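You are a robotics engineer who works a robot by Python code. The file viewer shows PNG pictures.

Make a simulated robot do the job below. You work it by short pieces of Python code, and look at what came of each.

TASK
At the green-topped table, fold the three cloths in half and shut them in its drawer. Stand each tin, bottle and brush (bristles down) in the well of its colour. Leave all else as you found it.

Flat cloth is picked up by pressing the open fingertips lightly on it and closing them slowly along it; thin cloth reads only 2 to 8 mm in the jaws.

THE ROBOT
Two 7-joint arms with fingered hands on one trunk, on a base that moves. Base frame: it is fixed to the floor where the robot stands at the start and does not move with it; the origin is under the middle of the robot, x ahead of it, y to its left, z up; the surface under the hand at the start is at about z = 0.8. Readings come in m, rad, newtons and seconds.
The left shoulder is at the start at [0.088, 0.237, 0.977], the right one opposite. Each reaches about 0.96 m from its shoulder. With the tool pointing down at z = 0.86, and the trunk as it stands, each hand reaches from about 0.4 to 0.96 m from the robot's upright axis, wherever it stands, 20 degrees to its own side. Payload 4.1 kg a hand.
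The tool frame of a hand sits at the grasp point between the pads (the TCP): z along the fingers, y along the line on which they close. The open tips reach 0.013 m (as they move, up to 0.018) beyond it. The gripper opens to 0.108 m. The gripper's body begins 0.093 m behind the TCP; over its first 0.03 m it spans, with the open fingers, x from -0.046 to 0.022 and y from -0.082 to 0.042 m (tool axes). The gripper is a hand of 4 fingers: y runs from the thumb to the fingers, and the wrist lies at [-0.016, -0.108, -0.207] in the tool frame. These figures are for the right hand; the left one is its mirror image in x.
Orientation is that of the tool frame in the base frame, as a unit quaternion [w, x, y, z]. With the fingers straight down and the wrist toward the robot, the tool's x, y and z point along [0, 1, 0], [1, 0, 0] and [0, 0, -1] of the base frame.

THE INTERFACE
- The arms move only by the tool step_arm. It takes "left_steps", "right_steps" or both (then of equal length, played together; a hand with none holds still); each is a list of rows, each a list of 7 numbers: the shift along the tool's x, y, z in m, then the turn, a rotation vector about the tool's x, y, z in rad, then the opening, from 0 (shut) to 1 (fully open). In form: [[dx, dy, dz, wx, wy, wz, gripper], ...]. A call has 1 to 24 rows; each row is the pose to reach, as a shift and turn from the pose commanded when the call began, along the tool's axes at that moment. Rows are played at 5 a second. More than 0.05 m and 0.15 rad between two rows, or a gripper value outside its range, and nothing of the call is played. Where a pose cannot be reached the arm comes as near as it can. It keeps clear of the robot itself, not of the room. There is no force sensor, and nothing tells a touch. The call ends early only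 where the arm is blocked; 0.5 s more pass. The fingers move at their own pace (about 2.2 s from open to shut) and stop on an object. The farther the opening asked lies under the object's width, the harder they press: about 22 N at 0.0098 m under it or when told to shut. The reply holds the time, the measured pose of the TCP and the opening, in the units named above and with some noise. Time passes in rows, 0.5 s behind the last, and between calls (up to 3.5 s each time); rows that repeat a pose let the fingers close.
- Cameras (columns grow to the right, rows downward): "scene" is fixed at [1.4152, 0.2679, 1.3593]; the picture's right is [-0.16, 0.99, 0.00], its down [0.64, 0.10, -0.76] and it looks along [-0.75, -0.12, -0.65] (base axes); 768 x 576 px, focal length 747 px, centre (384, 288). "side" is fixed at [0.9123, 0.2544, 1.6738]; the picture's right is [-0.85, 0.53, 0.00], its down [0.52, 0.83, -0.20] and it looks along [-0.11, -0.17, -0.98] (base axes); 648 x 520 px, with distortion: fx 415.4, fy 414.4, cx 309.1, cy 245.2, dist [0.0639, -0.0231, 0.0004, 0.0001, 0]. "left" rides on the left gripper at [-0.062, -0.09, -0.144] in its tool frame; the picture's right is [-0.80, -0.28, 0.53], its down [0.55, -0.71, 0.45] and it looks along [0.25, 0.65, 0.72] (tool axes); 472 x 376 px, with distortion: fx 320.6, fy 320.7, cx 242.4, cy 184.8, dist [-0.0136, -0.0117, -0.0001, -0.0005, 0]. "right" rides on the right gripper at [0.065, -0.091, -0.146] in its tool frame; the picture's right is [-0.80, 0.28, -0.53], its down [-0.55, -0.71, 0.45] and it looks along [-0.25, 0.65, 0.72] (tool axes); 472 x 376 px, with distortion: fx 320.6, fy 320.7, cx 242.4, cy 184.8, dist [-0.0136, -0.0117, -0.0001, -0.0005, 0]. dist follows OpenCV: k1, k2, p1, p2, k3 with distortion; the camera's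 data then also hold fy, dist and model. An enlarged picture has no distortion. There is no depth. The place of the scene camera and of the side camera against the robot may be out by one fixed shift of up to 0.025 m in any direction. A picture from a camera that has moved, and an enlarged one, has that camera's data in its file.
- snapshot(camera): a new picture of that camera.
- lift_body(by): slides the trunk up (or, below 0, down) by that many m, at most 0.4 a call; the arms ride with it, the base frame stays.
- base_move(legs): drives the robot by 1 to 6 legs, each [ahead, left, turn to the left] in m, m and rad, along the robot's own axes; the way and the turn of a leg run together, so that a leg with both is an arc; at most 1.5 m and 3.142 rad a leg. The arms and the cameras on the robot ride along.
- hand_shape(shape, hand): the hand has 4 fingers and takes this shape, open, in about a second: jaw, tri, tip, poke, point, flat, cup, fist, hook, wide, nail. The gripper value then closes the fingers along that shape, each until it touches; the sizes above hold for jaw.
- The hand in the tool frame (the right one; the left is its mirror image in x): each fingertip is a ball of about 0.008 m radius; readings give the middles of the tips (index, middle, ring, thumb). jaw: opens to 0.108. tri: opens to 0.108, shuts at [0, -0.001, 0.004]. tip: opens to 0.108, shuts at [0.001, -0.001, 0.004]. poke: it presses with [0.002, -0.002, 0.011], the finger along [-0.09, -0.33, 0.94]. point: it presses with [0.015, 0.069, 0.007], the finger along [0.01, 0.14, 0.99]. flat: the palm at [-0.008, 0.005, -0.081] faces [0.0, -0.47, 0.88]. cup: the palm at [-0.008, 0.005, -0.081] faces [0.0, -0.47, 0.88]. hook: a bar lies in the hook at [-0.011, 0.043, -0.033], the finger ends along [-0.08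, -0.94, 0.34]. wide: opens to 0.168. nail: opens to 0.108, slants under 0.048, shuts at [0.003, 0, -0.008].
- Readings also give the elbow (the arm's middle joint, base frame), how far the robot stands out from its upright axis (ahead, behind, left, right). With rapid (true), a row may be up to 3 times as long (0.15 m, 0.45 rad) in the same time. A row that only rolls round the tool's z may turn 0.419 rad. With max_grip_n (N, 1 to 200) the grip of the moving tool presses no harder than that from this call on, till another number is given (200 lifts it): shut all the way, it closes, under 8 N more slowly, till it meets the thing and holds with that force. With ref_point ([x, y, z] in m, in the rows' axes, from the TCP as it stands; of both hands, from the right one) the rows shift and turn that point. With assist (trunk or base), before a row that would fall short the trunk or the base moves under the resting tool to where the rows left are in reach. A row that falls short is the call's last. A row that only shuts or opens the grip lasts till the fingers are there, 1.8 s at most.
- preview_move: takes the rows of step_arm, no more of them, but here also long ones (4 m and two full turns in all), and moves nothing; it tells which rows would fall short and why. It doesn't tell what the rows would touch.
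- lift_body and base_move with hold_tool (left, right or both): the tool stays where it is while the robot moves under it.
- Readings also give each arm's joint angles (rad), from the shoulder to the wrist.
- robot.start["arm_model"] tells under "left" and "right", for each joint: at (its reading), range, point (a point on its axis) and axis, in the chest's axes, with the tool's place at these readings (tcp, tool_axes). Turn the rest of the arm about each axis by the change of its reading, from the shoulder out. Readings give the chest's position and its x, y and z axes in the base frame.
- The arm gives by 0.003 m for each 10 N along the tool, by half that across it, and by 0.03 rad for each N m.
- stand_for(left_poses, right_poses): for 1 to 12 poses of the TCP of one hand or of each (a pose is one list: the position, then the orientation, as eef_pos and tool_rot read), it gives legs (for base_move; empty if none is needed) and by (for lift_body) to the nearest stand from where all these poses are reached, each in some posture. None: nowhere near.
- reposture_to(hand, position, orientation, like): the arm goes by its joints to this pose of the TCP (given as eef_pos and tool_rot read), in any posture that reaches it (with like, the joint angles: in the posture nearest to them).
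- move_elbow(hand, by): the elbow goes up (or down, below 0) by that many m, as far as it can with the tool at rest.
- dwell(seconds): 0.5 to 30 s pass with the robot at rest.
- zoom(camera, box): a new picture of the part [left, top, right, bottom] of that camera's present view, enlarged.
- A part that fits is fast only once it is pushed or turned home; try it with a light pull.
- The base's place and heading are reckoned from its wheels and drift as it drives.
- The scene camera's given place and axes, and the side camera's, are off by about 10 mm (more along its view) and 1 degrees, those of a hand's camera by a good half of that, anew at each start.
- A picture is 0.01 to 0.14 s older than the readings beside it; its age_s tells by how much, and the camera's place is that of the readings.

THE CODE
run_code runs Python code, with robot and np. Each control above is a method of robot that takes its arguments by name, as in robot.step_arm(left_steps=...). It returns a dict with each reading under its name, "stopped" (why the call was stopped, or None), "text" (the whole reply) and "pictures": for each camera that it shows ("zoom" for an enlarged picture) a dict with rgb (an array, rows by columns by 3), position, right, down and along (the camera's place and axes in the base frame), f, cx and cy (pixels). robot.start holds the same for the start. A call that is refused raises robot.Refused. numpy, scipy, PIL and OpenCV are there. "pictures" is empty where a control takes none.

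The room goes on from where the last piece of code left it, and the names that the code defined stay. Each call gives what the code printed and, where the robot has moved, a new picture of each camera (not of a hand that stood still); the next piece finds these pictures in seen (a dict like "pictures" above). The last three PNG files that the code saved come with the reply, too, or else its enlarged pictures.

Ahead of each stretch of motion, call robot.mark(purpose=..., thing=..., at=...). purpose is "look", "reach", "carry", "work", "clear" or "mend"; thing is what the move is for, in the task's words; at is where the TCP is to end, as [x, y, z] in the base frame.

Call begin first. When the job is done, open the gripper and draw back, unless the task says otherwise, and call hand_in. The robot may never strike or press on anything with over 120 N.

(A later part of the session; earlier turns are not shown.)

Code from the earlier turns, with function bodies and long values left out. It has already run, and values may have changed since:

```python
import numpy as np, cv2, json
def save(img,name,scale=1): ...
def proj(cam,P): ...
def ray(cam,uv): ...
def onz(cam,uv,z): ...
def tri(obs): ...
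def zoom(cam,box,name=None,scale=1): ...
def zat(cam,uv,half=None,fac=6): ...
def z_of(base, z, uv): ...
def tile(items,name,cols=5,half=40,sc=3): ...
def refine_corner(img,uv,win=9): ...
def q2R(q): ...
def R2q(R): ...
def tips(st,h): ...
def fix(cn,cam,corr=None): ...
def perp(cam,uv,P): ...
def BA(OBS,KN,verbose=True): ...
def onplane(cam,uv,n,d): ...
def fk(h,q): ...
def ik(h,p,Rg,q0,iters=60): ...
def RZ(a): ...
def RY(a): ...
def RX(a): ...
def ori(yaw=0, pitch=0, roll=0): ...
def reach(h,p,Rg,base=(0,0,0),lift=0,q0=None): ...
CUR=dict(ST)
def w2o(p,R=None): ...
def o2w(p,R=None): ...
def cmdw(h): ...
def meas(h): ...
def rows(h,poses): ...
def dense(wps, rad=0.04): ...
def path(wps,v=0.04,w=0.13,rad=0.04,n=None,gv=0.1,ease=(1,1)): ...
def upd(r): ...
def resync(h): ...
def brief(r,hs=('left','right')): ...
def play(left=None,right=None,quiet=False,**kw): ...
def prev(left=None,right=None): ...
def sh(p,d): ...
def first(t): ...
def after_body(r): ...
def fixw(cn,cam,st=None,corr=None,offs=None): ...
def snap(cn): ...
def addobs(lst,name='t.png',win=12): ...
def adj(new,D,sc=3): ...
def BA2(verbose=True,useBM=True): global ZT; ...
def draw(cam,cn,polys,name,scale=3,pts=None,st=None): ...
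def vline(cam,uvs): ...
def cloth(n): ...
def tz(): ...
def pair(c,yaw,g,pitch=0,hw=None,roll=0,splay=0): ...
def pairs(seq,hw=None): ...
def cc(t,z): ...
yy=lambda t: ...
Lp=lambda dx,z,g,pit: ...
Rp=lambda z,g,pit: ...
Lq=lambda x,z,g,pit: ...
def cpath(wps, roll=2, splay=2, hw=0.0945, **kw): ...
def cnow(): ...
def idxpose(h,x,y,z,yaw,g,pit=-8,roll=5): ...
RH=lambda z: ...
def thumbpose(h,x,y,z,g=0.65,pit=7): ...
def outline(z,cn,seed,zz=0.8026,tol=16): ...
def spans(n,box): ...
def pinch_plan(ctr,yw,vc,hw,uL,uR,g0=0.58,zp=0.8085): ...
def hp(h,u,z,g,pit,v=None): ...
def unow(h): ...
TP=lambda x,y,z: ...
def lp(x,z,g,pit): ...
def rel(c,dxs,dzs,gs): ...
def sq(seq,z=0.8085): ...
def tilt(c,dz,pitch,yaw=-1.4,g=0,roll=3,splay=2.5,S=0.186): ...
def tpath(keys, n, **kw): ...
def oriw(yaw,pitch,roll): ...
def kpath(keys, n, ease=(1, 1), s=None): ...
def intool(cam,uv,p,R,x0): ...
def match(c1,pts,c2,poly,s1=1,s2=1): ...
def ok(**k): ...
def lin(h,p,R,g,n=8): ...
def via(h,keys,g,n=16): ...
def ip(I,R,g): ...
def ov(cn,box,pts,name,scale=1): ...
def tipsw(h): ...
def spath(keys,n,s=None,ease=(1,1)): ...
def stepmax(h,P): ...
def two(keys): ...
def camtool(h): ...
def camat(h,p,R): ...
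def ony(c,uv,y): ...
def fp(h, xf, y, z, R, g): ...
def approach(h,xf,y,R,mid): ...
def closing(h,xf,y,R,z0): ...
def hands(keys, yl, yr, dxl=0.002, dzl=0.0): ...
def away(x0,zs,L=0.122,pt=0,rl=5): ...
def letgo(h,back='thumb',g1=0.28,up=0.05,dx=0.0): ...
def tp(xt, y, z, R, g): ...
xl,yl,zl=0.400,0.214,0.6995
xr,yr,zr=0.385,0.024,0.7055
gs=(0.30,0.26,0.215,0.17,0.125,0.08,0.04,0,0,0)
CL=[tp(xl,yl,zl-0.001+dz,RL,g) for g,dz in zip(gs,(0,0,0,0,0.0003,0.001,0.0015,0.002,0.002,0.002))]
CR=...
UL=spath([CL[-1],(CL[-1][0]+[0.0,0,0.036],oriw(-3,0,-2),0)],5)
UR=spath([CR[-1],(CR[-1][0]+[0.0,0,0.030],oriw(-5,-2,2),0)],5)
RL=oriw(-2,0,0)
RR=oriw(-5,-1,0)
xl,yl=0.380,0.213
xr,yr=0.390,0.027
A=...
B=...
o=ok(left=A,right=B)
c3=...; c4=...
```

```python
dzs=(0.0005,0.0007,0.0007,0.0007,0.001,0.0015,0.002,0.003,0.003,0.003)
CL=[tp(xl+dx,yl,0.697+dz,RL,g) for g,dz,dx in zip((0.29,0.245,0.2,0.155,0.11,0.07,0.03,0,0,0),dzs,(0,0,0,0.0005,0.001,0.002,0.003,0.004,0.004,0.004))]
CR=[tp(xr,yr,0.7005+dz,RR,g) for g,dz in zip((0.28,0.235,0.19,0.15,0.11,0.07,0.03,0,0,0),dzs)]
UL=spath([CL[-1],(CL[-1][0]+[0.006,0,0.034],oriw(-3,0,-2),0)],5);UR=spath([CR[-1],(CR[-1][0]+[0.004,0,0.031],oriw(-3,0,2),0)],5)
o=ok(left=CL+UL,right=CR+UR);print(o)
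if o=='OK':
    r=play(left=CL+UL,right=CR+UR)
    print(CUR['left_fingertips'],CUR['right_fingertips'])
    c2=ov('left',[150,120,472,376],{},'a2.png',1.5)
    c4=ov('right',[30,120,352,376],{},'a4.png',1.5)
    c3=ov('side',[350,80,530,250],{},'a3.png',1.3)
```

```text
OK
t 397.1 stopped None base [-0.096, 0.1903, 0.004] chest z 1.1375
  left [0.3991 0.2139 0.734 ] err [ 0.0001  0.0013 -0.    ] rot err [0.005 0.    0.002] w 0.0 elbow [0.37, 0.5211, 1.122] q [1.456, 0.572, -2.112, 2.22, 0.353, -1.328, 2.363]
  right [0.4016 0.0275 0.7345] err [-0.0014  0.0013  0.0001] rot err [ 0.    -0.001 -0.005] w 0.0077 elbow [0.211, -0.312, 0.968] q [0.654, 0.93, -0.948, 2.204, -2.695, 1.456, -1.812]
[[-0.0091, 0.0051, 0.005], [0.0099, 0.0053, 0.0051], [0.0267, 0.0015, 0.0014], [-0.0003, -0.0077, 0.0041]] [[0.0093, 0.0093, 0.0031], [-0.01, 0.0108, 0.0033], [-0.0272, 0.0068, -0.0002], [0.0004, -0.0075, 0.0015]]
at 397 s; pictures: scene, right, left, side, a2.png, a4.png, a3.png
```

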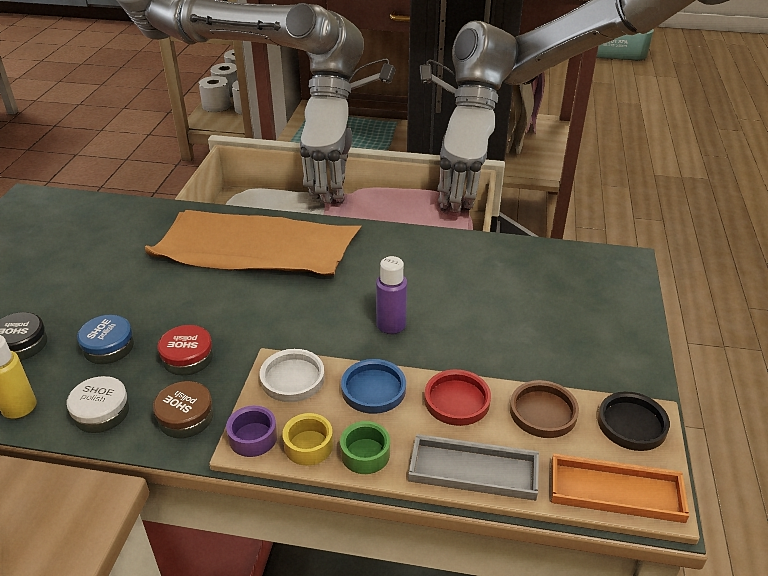

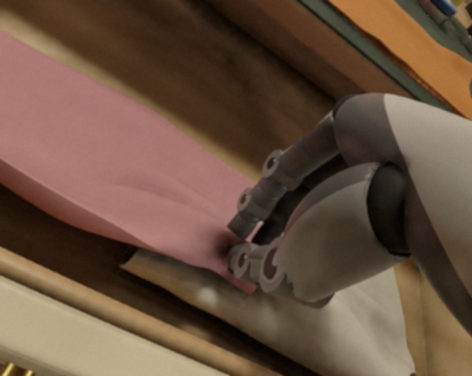

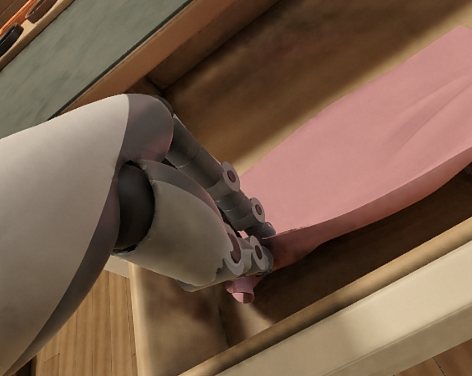

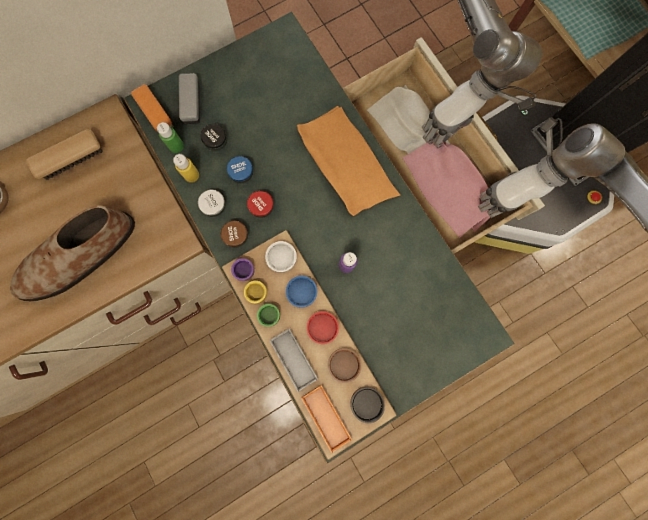

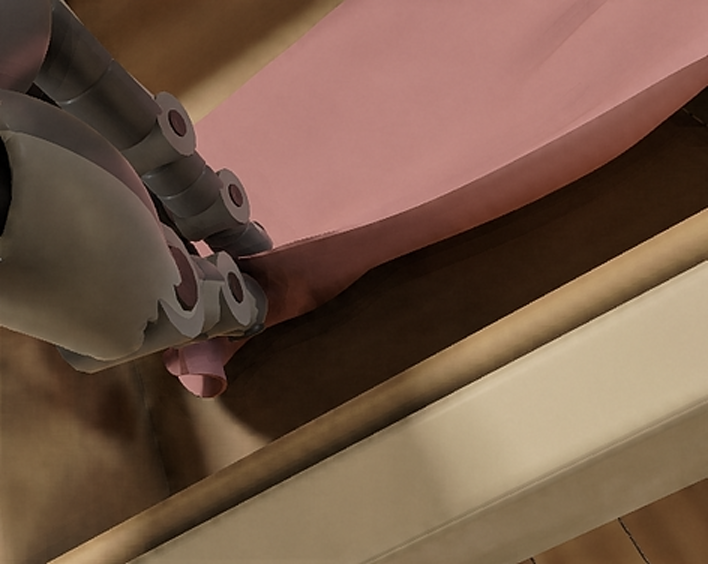

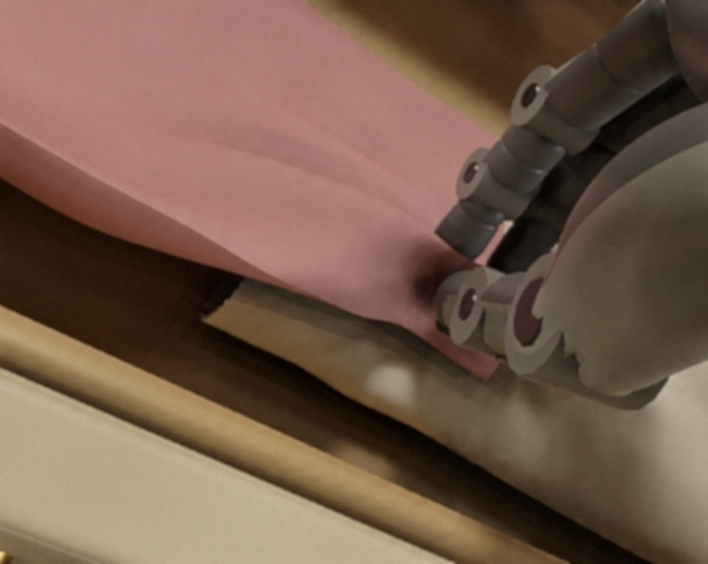

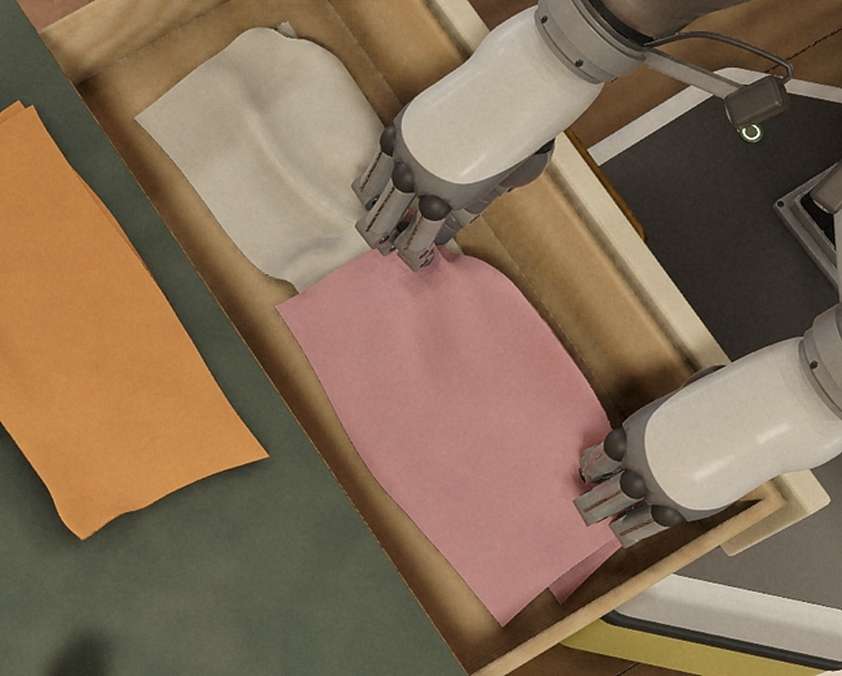

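```python
pl,Rl_,_=cmdw('left');pr,Rr_,_=cmdw('right')
UL=spath([cmdw('left'),(pl+[0.012,0,0.032],Rl_,0)],5);UR=spath([cmdw('right'),(pr+[0.010,0,0.032],Rr_,0)],5)
o=ok(left=UL,right=UR);print(o)
if o=='OK':
    r=play(left=UL,right=UR)
    print(CUR['left_fingertips'],CUR['right_fingertips'])
    c1=ov('scene',[215,140,415,260],{},'a1.png',1.3)
    c4=ov('right',[80,160,400,376],{},'a4.png',1.8)
    c3=ov('side',[350,80,530,250],{},'a3.png',1.3)
```

```text
OK
t 398.7 stopped None base [-0.096, 0.1903, 0.004] chest z 1.1385
  left [0.4102 0.2141 0.766 ] err [-0.0008  0.0014 -0.    ] rot err [-0.003  0.001  0.001] w 0.0 elbow [0.37, 0.528, 1.152] q [1.518, 0.613, -2.084, 2.257, 0.407, -1.304, 2.342]
  right [0.4117 0.0277 0.7666] err [-0.0013  0.0014  0.0002] rot err [ 0.    -0.001 -0.005] w 0.0022 elbow [0.222, -0.312, 0.984] q [0.705, 0.946, -0.906, 2.217, -2.618, 1.492, -1.829]
[[-0.0091, 0.0051, 0.005], [0.0099, 0.0053, 0.0051], [0.0267, 0.0015, 0.0014], [-0.0013, -0.0068, 0.005]] [[0.009, 0.0089, 0.0043], [-0.0096, 0.0108, 0.0045], [-0.0262, 0.0041, -0.0001], [0.001, -0.0086, 0.0028]]
at 399 s; pictures: scene, right, left, side, a1.png, a4.png, a3.png
```

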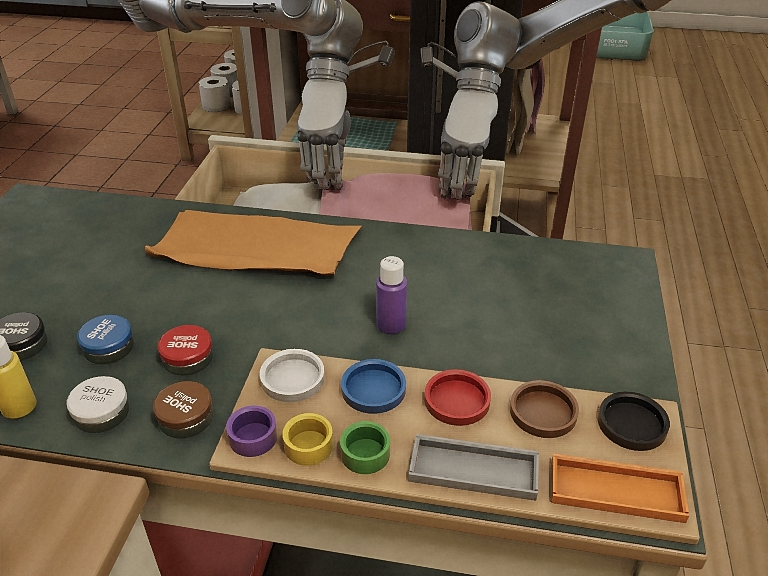

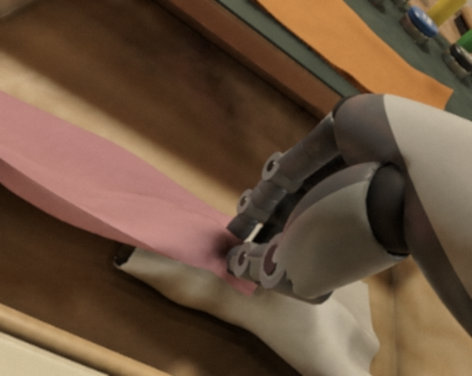

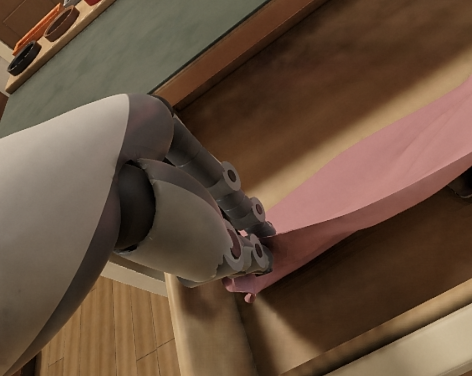

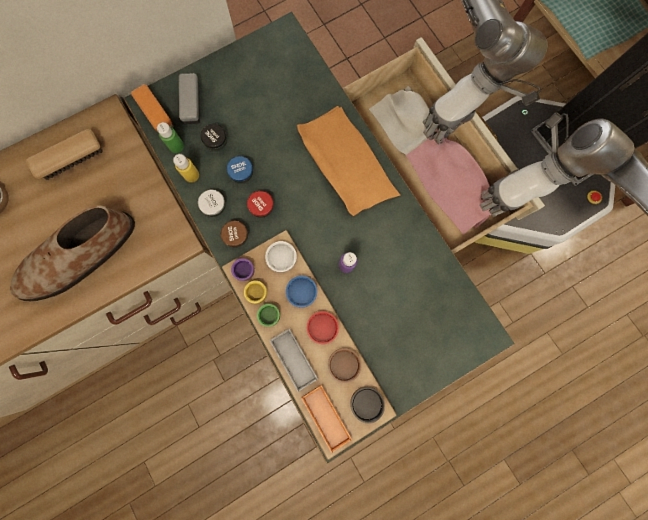

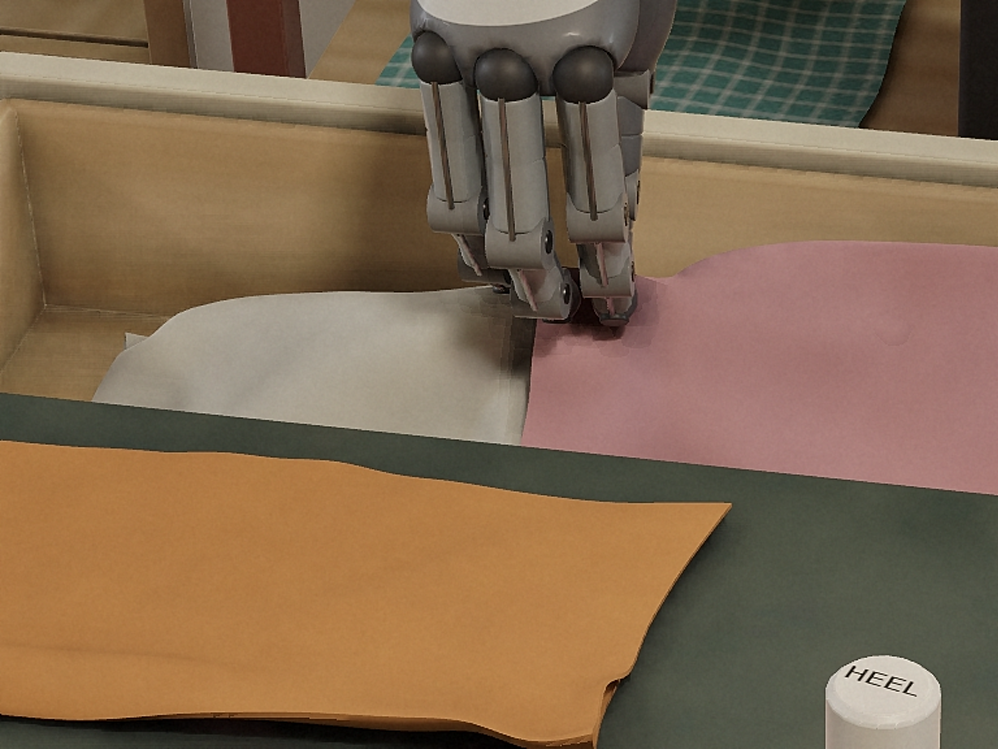

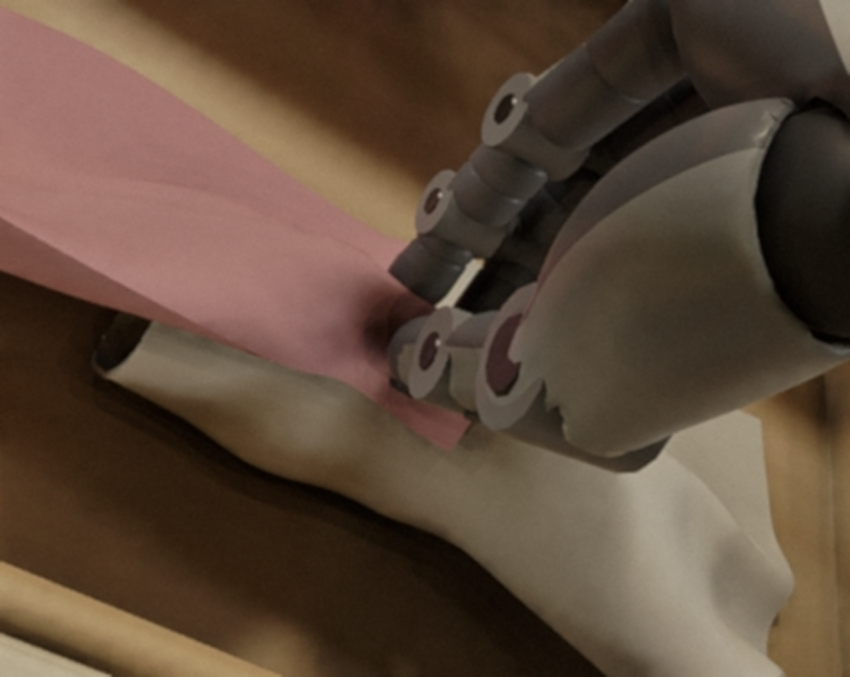

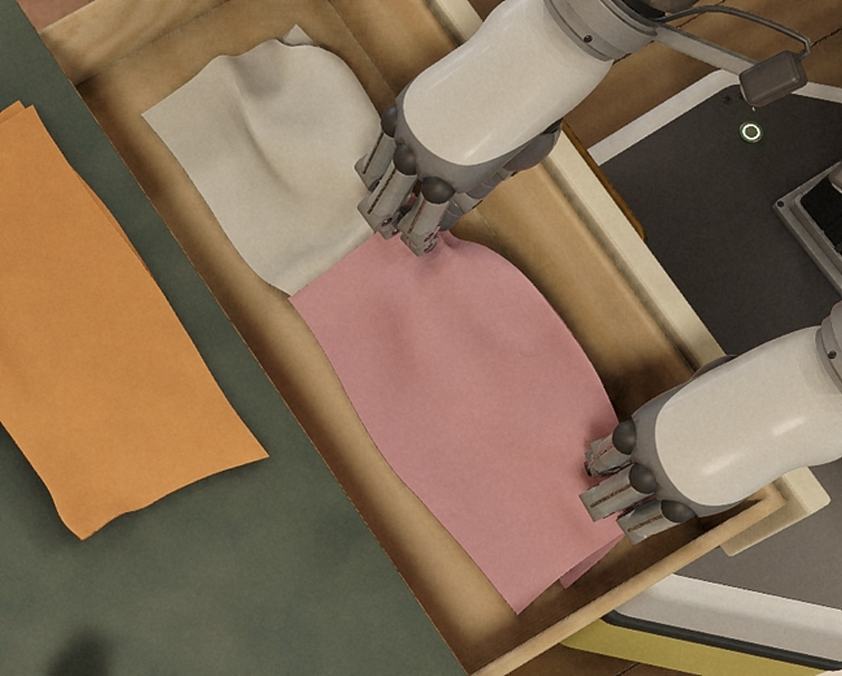

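```python
for nm,uv in [('top R',(291,297)),('top m',(345,395)),('top m',(400,480)),('top L',(517,613)),('under L',(566,588)),('white corner',(142,114)),('white edge',(250,268))]:
    print(nm,onz(c3,np.array(uv)/1.3,0.689))
```

```text
top R [[0.4766 0.0062 0.689 ]]
top m [[0.4852 0.0791 0.689 ]]
top m [[0.4882 0.1435 0.689 ]]
top L [[0.4766 0.2517 0.689 ]]
under L [[0.4415 0.2549 0.689 ]]
white corner [[ 0.4866 -0.1516  0.689 ]]
white edge [[ 0.4876 -0.0243  0.689 ]]
at 399 s; pictures: none, as the robot has not moved
```

```python
RL=oriw(-2,0,0);RR=oriw(-2,0,0)
A=spath([cmdw('left'),((0.393,0.213,0.742),RL,0),((0.386,0.213,0.714),RL,0)],6)
B=spath([cmdw('right'),((0.394,0.026,0.745),RR,0),((0.387,0.026,0.722),RR,0)],6)
B+=[tp(0.378,0.026,z,RR,g) for z,g in ((0.722,0.1),(0.723,0.2),(0.728,0.27),(0.742,0.3))]
B+=spath([B[-1],((0.415,-0.01,0.775),oriw(-2,2,3),0.27),((0.44,-0.10,0.785),oriw(-2,3,3),0.22)],8,ease=(0,1))
o=ok(left=A+[A[-1]]*(len(B)-len(A)),right=B);print(o,stepmax('right',B))
if o=='OK':
    robot.mark(purpose='mend',thing='white cloth',at=[0.44,-0.10,0.785])
    r=play(left=A,right=B)
    c4=ov('right',[0,100,400,376],{},'a4.png',2)
    c3=ov('side',[350,70,530,250],{},'a3.png',1.3)
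```

```text
OK (np.float64(0.027), 0.025)
t 402.9 stopped None base [-0.096, 0.1903, 0.004] chest z 1.1381
  left [0.3858 0.2139 0.7136] err [-0.0002  0.0009 -0.0004] rot err [-0.    -0.006 -0.003] w 0.0 elbow [0.371, 0.508, 1.103] q [1.419, 0.522, -2.135, 2.203, 0.342, -1.389, 2.389]
  right [ 0.4383 -0.0994  0.7854] err [-0.0017  0.0006  0.0004] rot err [0.002 0.001 0.   ] w 0.0262 elbow [0.143, -0.393, 1.07] q [0.604, 1.311, -0.831, 2.147, -2.466, 1.061, -1.962]
at 403 s; pictures: scene, right, left, side, a4.png, a3.png
```

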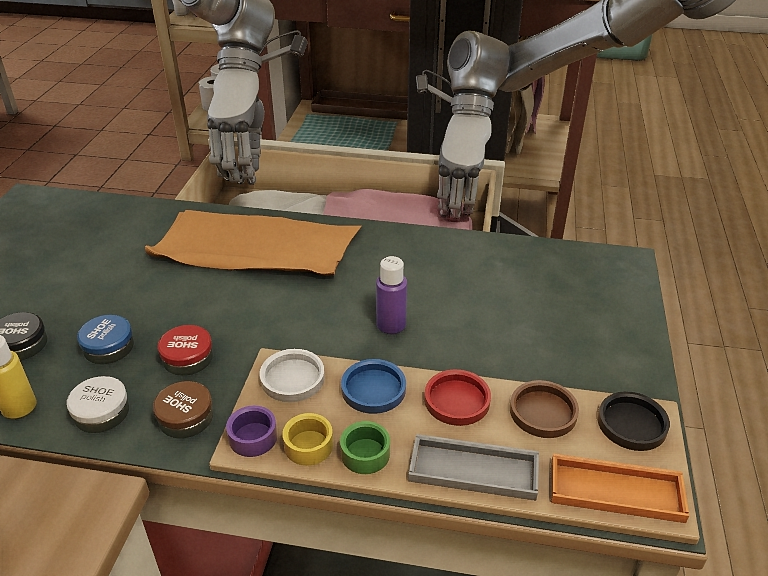

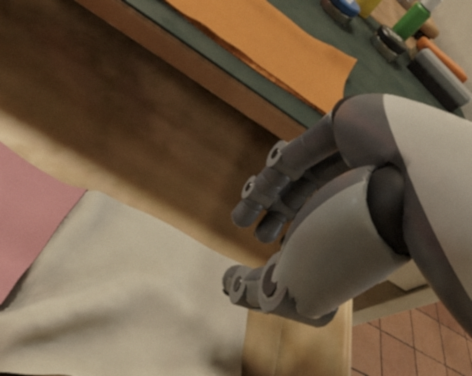

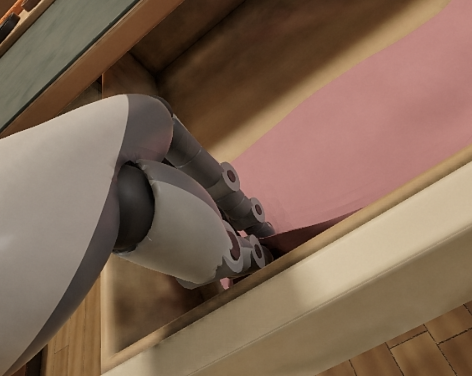

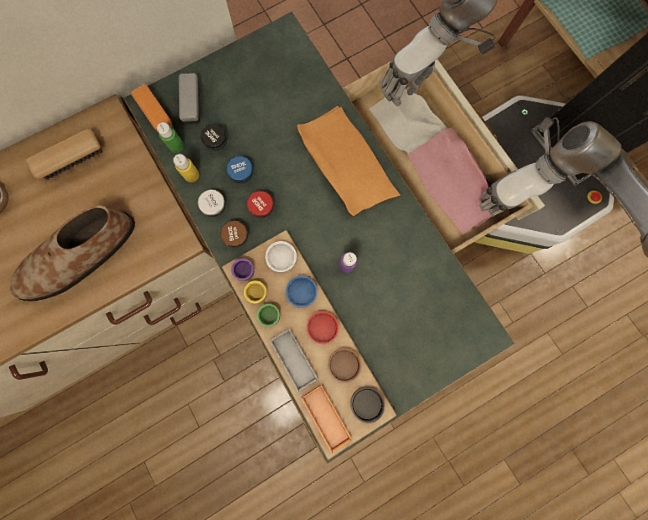

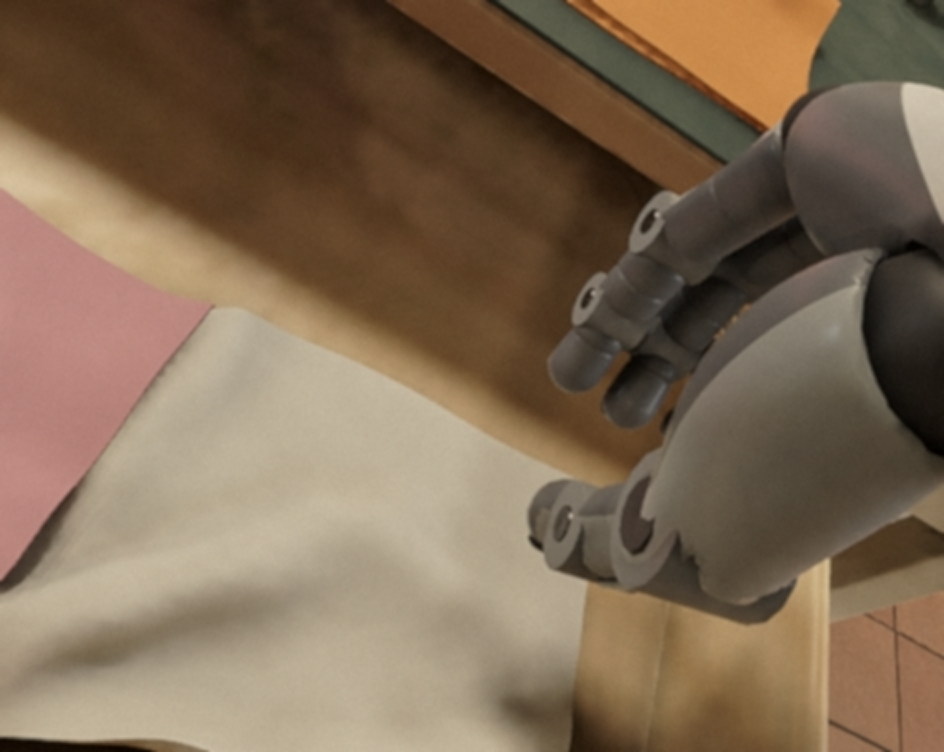

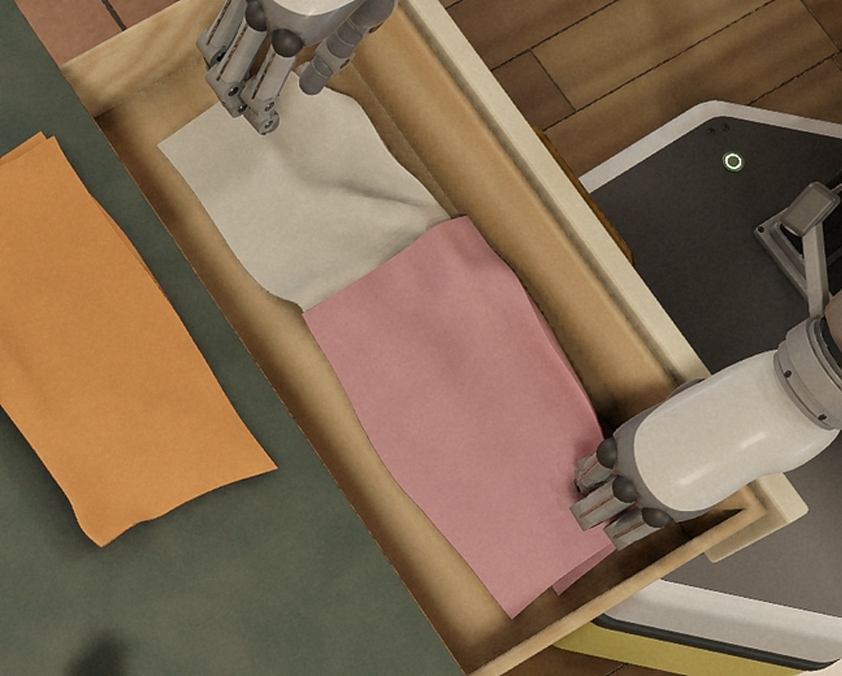

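```python
print(onz(c3,np.array((158,146))/1.3,0.688),onz(c3,np.array((215,228))/1.3,0.688),onz(c3,np.array((303,311))/1.3,0.692))
RR=oriw(-3,-1.5,0);xt,yt=0.4465,-0.133
B=spath([cmdw('right'),tp(xt,yt+0.002,0.74,RR,0.19),tp(xt,yt,0.699,RR,0.19)],9,ease=(1,1))
B+=[tp(xt,yt,0.699+dz,RR,g) for g,dz in ((0.19,0),(0.16,0),(0.12,0),(0.08,0.0003),(0.04,0.0008),(0,0.0015),(0,0.002),(0,0.002))]
B+=spath([B[-1],(B[-1][0]+[0.0,-0.002,0.04],oriw(-3,0,0),0)],5)
o=ok(right=B);print(o,stepmax('right',B),len(B))
if o=='OK':
    robot.mark(purpose='mend',thing='white cloth',at=[0.456,-0.135,0.74])
    r=play(right=B)
    print(CUR['right_fingertips'])
    c4=ov('right',[80,150,360,376],{},'a4.png',1.6)
    c3=ov('side',[350,70,470,170],{},'a3.png',1.3)
```

```text
[[ 0.4864 -0.1508  0.688 ]] [[ 0.4872 -0.0786  0.688 ]] [[0.4724 0.0048 0.692 ]]
OK (np.float64(0.018), 0.031) 22
t 407.8 stopped None base [-0.096, 0.1903, 0.004] chest z 1.1381
  right [ 0.4535 -0.1348  0.7409] err [-0.002   0.0007  0.0001] rot err [ 0.003 -0.     0.003] w 0.0 elbow [0.146, -0.389, 1.059] q [0.597, 1.283, -0.89, 1.993, -2.457, 0.998, -2.054]
[[0.0095, 0.0058, 0.004], [-0.0105, 0.0035, 0.0037], [-0.0274, 0.0046, 0.0013], [0.0021, -0.0055, 0.003]]
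at 408 s; pictures: scene, right, side, a4.png, a3.png
```

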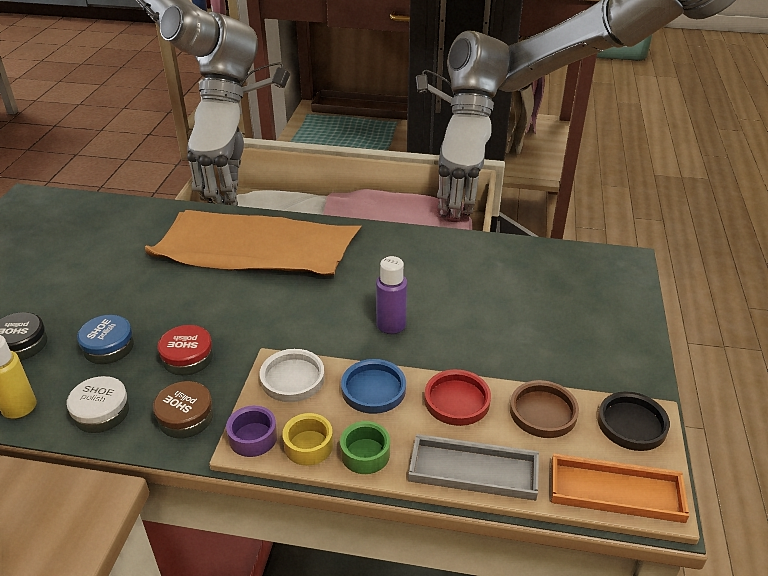

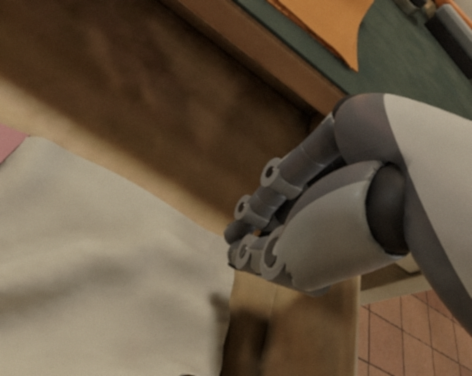

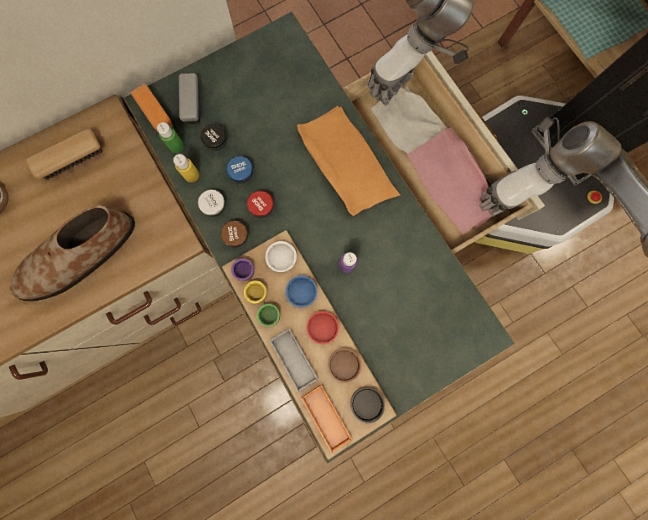

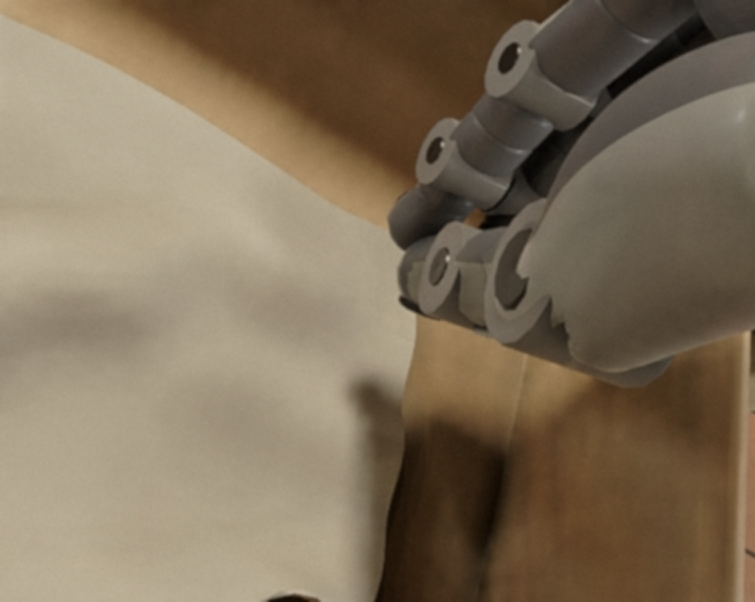

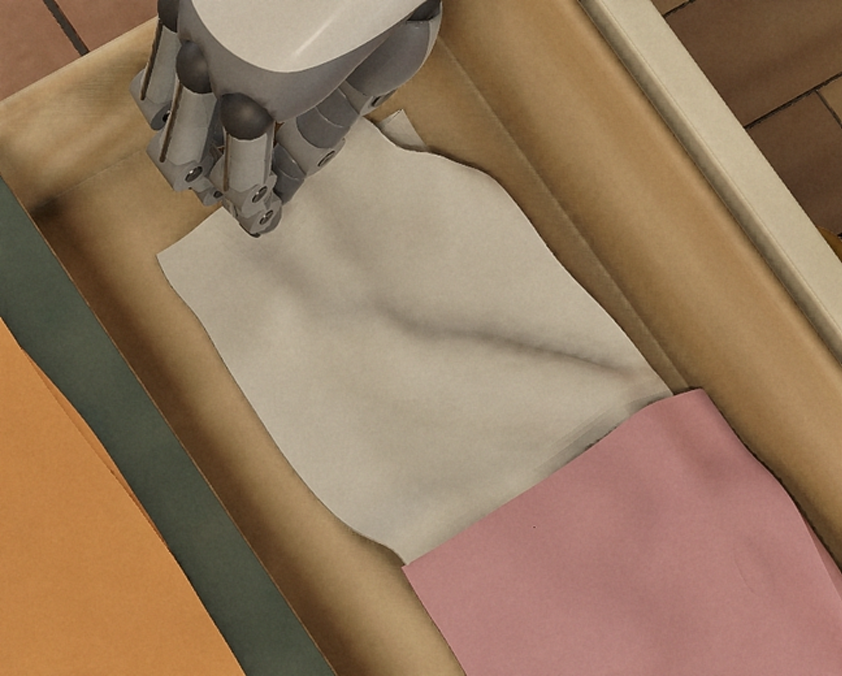

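```python
print(onz(c3,np.array((157,255))/1.3,0.688),onz(c3,np.array((222,207))/1.3,0.69),onz(c3,np.array((215,340))/1.3,0.688))
RR=oriw(-3,-3,0);xt,yt=0.4325,-0.131
B=[tp(xt+dx,yt,z,RR,g) for dx,z,g in ((0.009,0.738,0.08),(0.005,0.731,0.17),(0.002,0.721,0.25),(0,0.711,0.26),(0,0.703,0.26),(0,0.6985,0.26),(0,0.698,0.26))]
o=ok(right=B);print(o,stepmax('right',B),len(B))
if o=='OK':
    r=play(right=B)
    print(tipsw('right'))
    c4=ov('right',[130,160,330,320],{},'a4.png',1.6)
```

```text
[[ 0.4806 -0.1513  0.688 ]] [[ 0.4489 -0.154   0.69  ]] [[ 0.4815 -0.1097  0.688 ]]
OK (np.float64(0.01), 0.052) 7
t 409.7 stopped None base [-0.096, 0.1903, 0.004] chest z 1.1382
  right [ 0.4548 -0.1306  0.7001] err [-0.0007  0.0016  0.0033] rot err [ 0.007 -0.007  0.002] w 0.0282 elbow [0.154, -0.378, 1.034] q [0.585, 1.213, -0.93, 1.899, -2.466, 0.965, -2.087]
[[ 0.4737 -0.1232  0.6963]
 [ 0.4746 -0.1419  0.6953]
 [ 0.4751 -0.1591  0.6987]
 [ 0.4323 -0.1308  0.698 ]]
at 410 s; pictures: scene, right, side, a4.png
```

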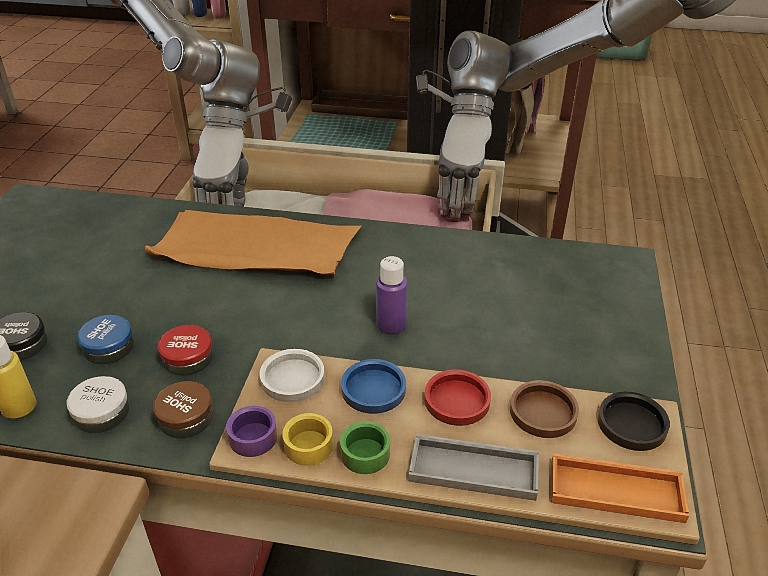

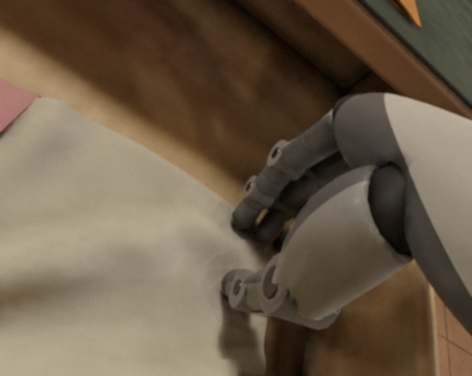

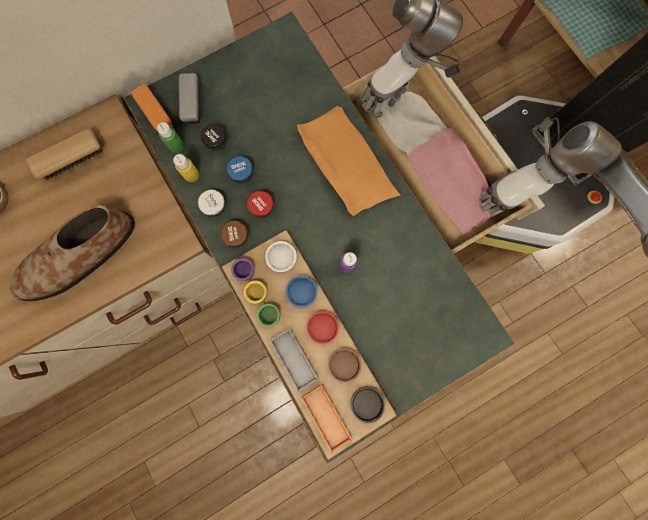

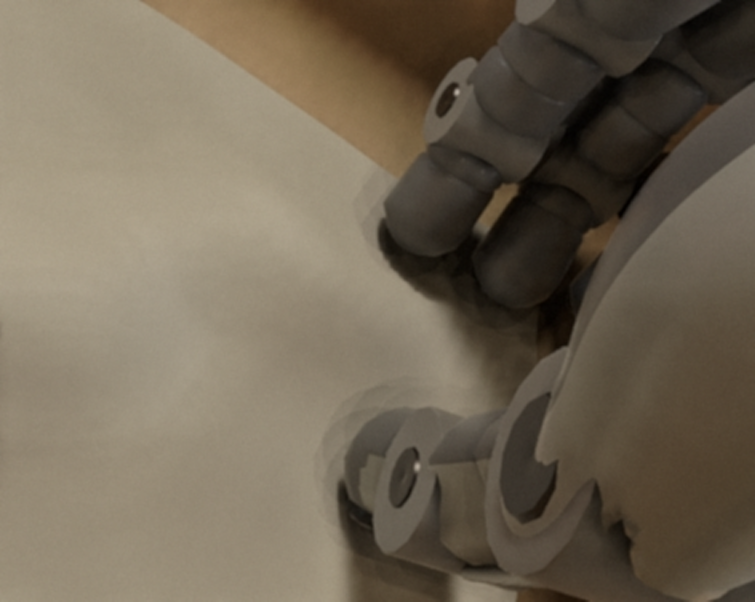

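```python
B=[tp(xt,yt,0.698+dz,RR,g) for g,dz in ((0.23,0.0005),(0.195,0.0005),(0.16,0.0005),(0.125,0.0004),(0.09,0.0003),(0.055,0.0002),(0.02,0.0002),(0,0.0002),(0,0.0004),(0,0.001))]
r=play(right=B)
print(CUR['right_fingertips'],tipsw('right'))
c4=ov('right',[130,160,330,320],{},'a4.png',1.6)
```

```text
t 412.2 stopped None base [-0.096, 0.1903, 0.004] chest z 1.1381
  right [ 0.4407 -0.1307  0.6998] err [-0.0008  0.0007  0.0012] rot err [ 0.004 -0.004  0.002] w 0.0099 elbow [0.147, -0.382, 1.037] q [0.564, 1.23, -0.927, 1.944, -2.485, 0.981, -2.059]
[[0.0085, 0.0106, 0.003], [-0.0104, 0.0123, 0.0036], [-0.0269, 0.0095, 0.0006], [0.0015, -0.0067, 0.0005]] [[ 0.4515 -0.1228  0.6963]
 [ 0.4522 -0.1417  0.6956]
 [ 0.4487 -0.1581  0.6987]
 [ 0.434  -0.1289  0.6996]]
at 412 s; pictures: scene, right, side, a4.png
```

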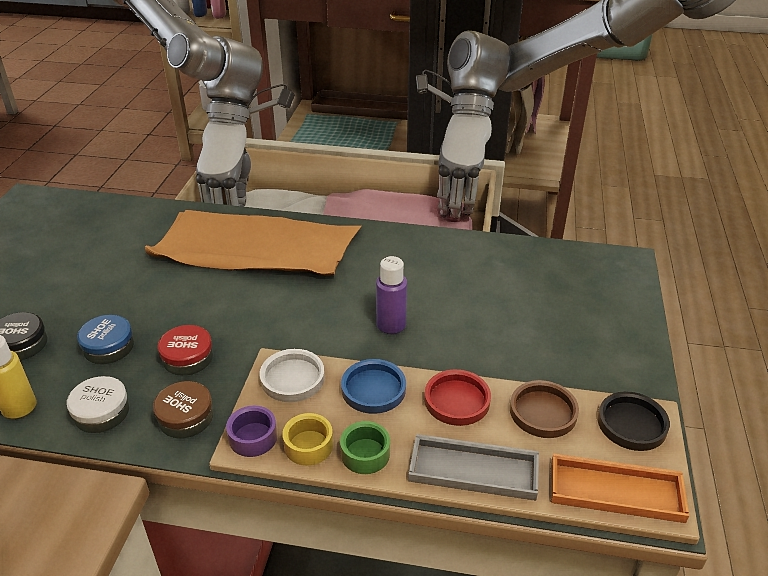

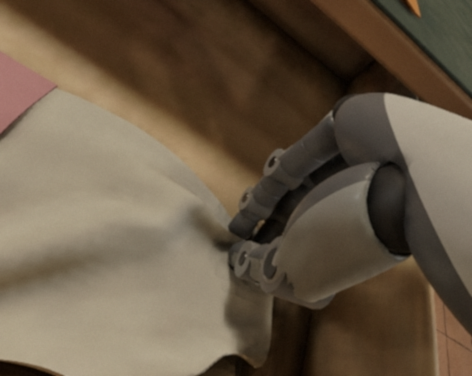

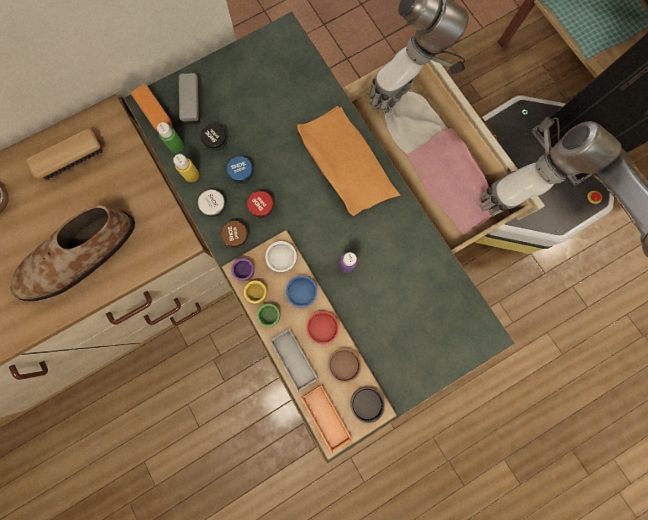

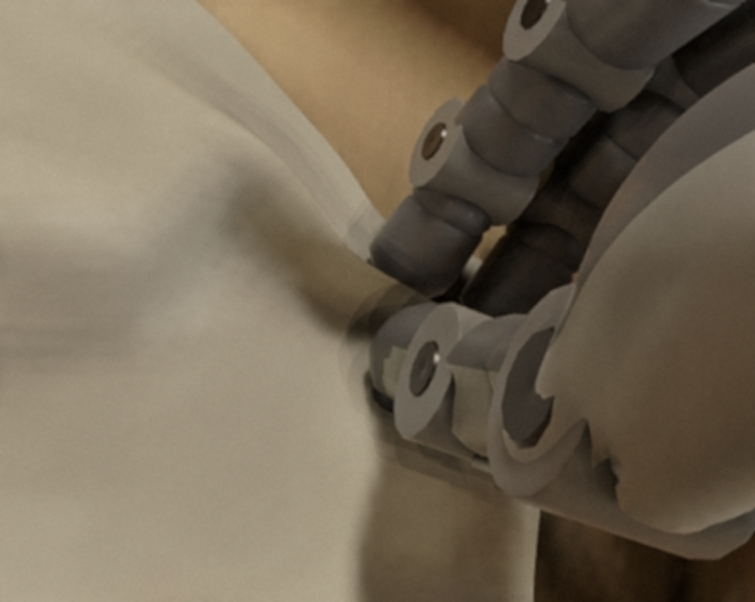

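```python
B=spath([cmdw('right'),((0.447,-0.133,0.745),oriw(-3,0,0),0),((0.457,-0.16,0.787),oriw(-3,3,0),0),((0.465,-0.225,0.795),oriw(-3,5,0),0)],12)
o=ok(right=B);print(o,stepmax('right',B),len(B))
if o=='OK':
    robot.mark(purpose='mend',thing='white cloth',at=[0.465,-0.225,0.795])
    r=play(right=B)
    print(CUR['right_fingertips'])
    c3=ov('side',[340,50,520,220],{},'a3.png',1.4)
    c1=ov('scene',[140,120,360,240],{},'a1.png',1.2)
```

```text
OK (np.float64(0.02), 0.016) 12
t 415.1 stopped None base [-0.096, 0.1903, 0.004] chest z 1.1381
  right [ 0.463  -0.225   0.7947] err [-0.002   0.     -0.0003] rot err [0.005 0.004 0.001] w 0.0067 elbow [0.095, -0.416, 1.134] q [0.555, 1.529, -0.857, 1.944, -2.306, 0.73, -2.161]
[[0.0082, 0.01, 0.0038], [-0.0102, 0.0098, 0.0041], [-0.0266, 0.006, 0.001], [0.0025, -0.006, 0.001]]
at 415 s; pictures: scene, right, side, a3.png, a1.png
```

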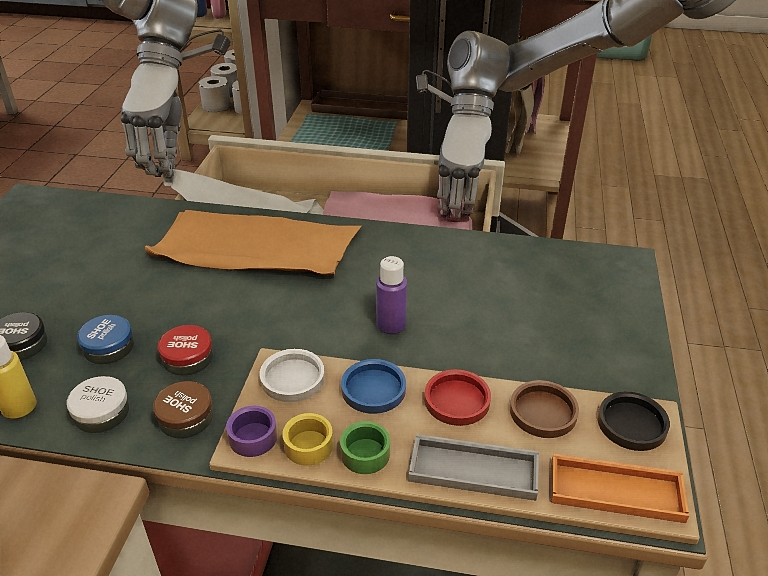

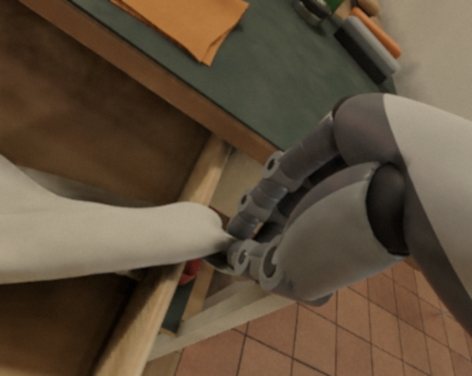

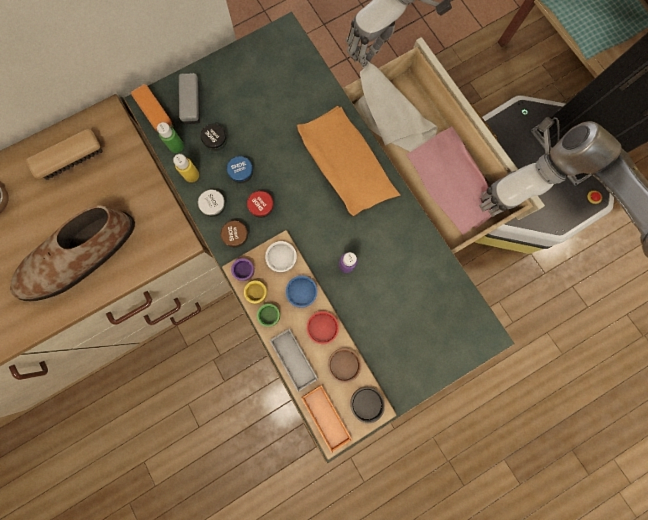

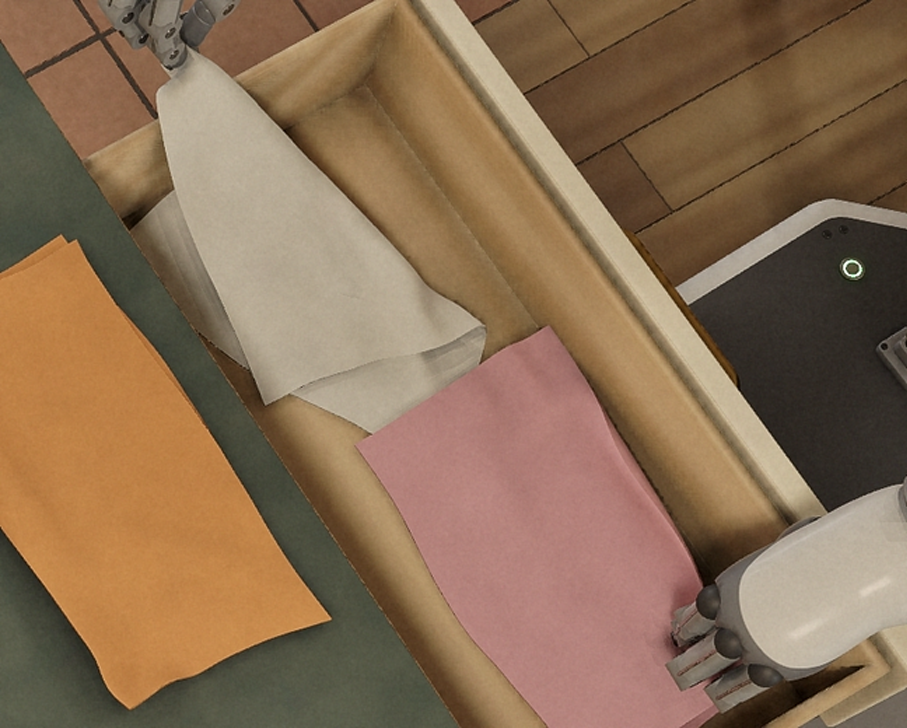

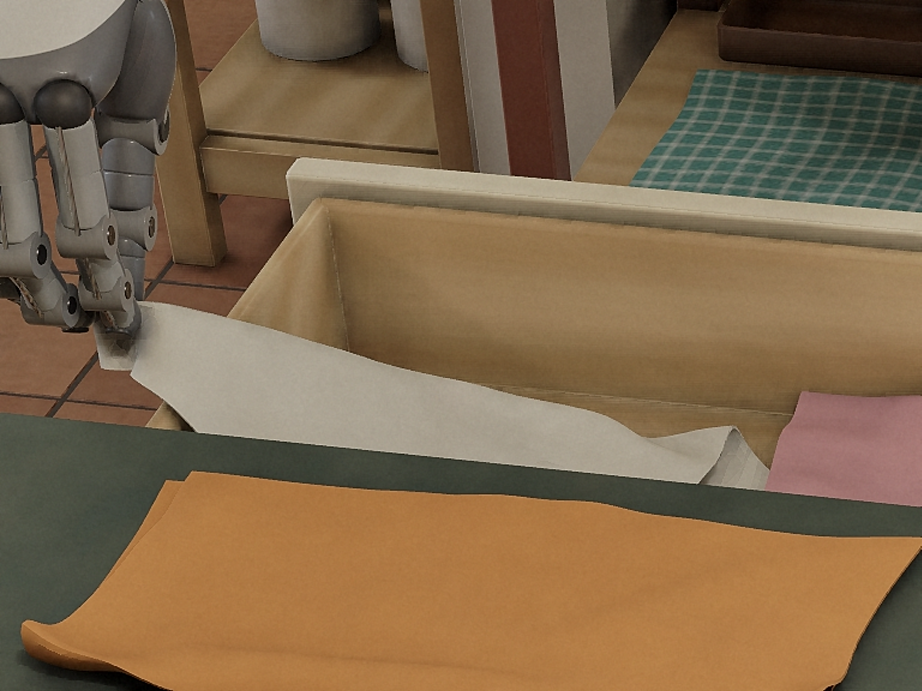

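```python
for nm,uv in [('corner',(267,405)),('hem',(248,365)),('hem',(215,285)),('side',(300,385)),('side',(350,368)),('under hem',(300,397)),('under hem',(372,432)),('under hem',(243,368)),('under hem',(200,335)),('pink corner',(356,445)),('pink fold R',(548,326))]:
    print(nm,onz(c3,np.array(uv)/1.4,0.689))
c2=ov('left',[300,0,472,140],{},'a2.png',1.6)
z5=ov('side',[375,125,435,173],{},'a5.png',1.3)
```

```text
corner [[ 0.5059 -0.0438  0.689 ]]
hem [[ 0.5012 -0.0712  0.689 ]]
hem [[ 0.489  -0.1252  0.689 ]]
side [[ 0.482 -0.044  0.689]]
side [[ 0.4504 -0.0371  0.689 ]]
under hem [[ 0.4863 -0.0376  0.689 ]]
under hem [[0.4626 0.0037 0.689 ]]
under hem [[ 0.5048 -0.0712  0.689 ]]
under hem [[ 0.5148 -0.1027  0.689 ]]
pink corner [[0.4754 0.0054 0.689 ]]
pink fold R [[0.3339 0.0037 0.689 ]]
at 415 s; pictures: a2.png, a5.png
```

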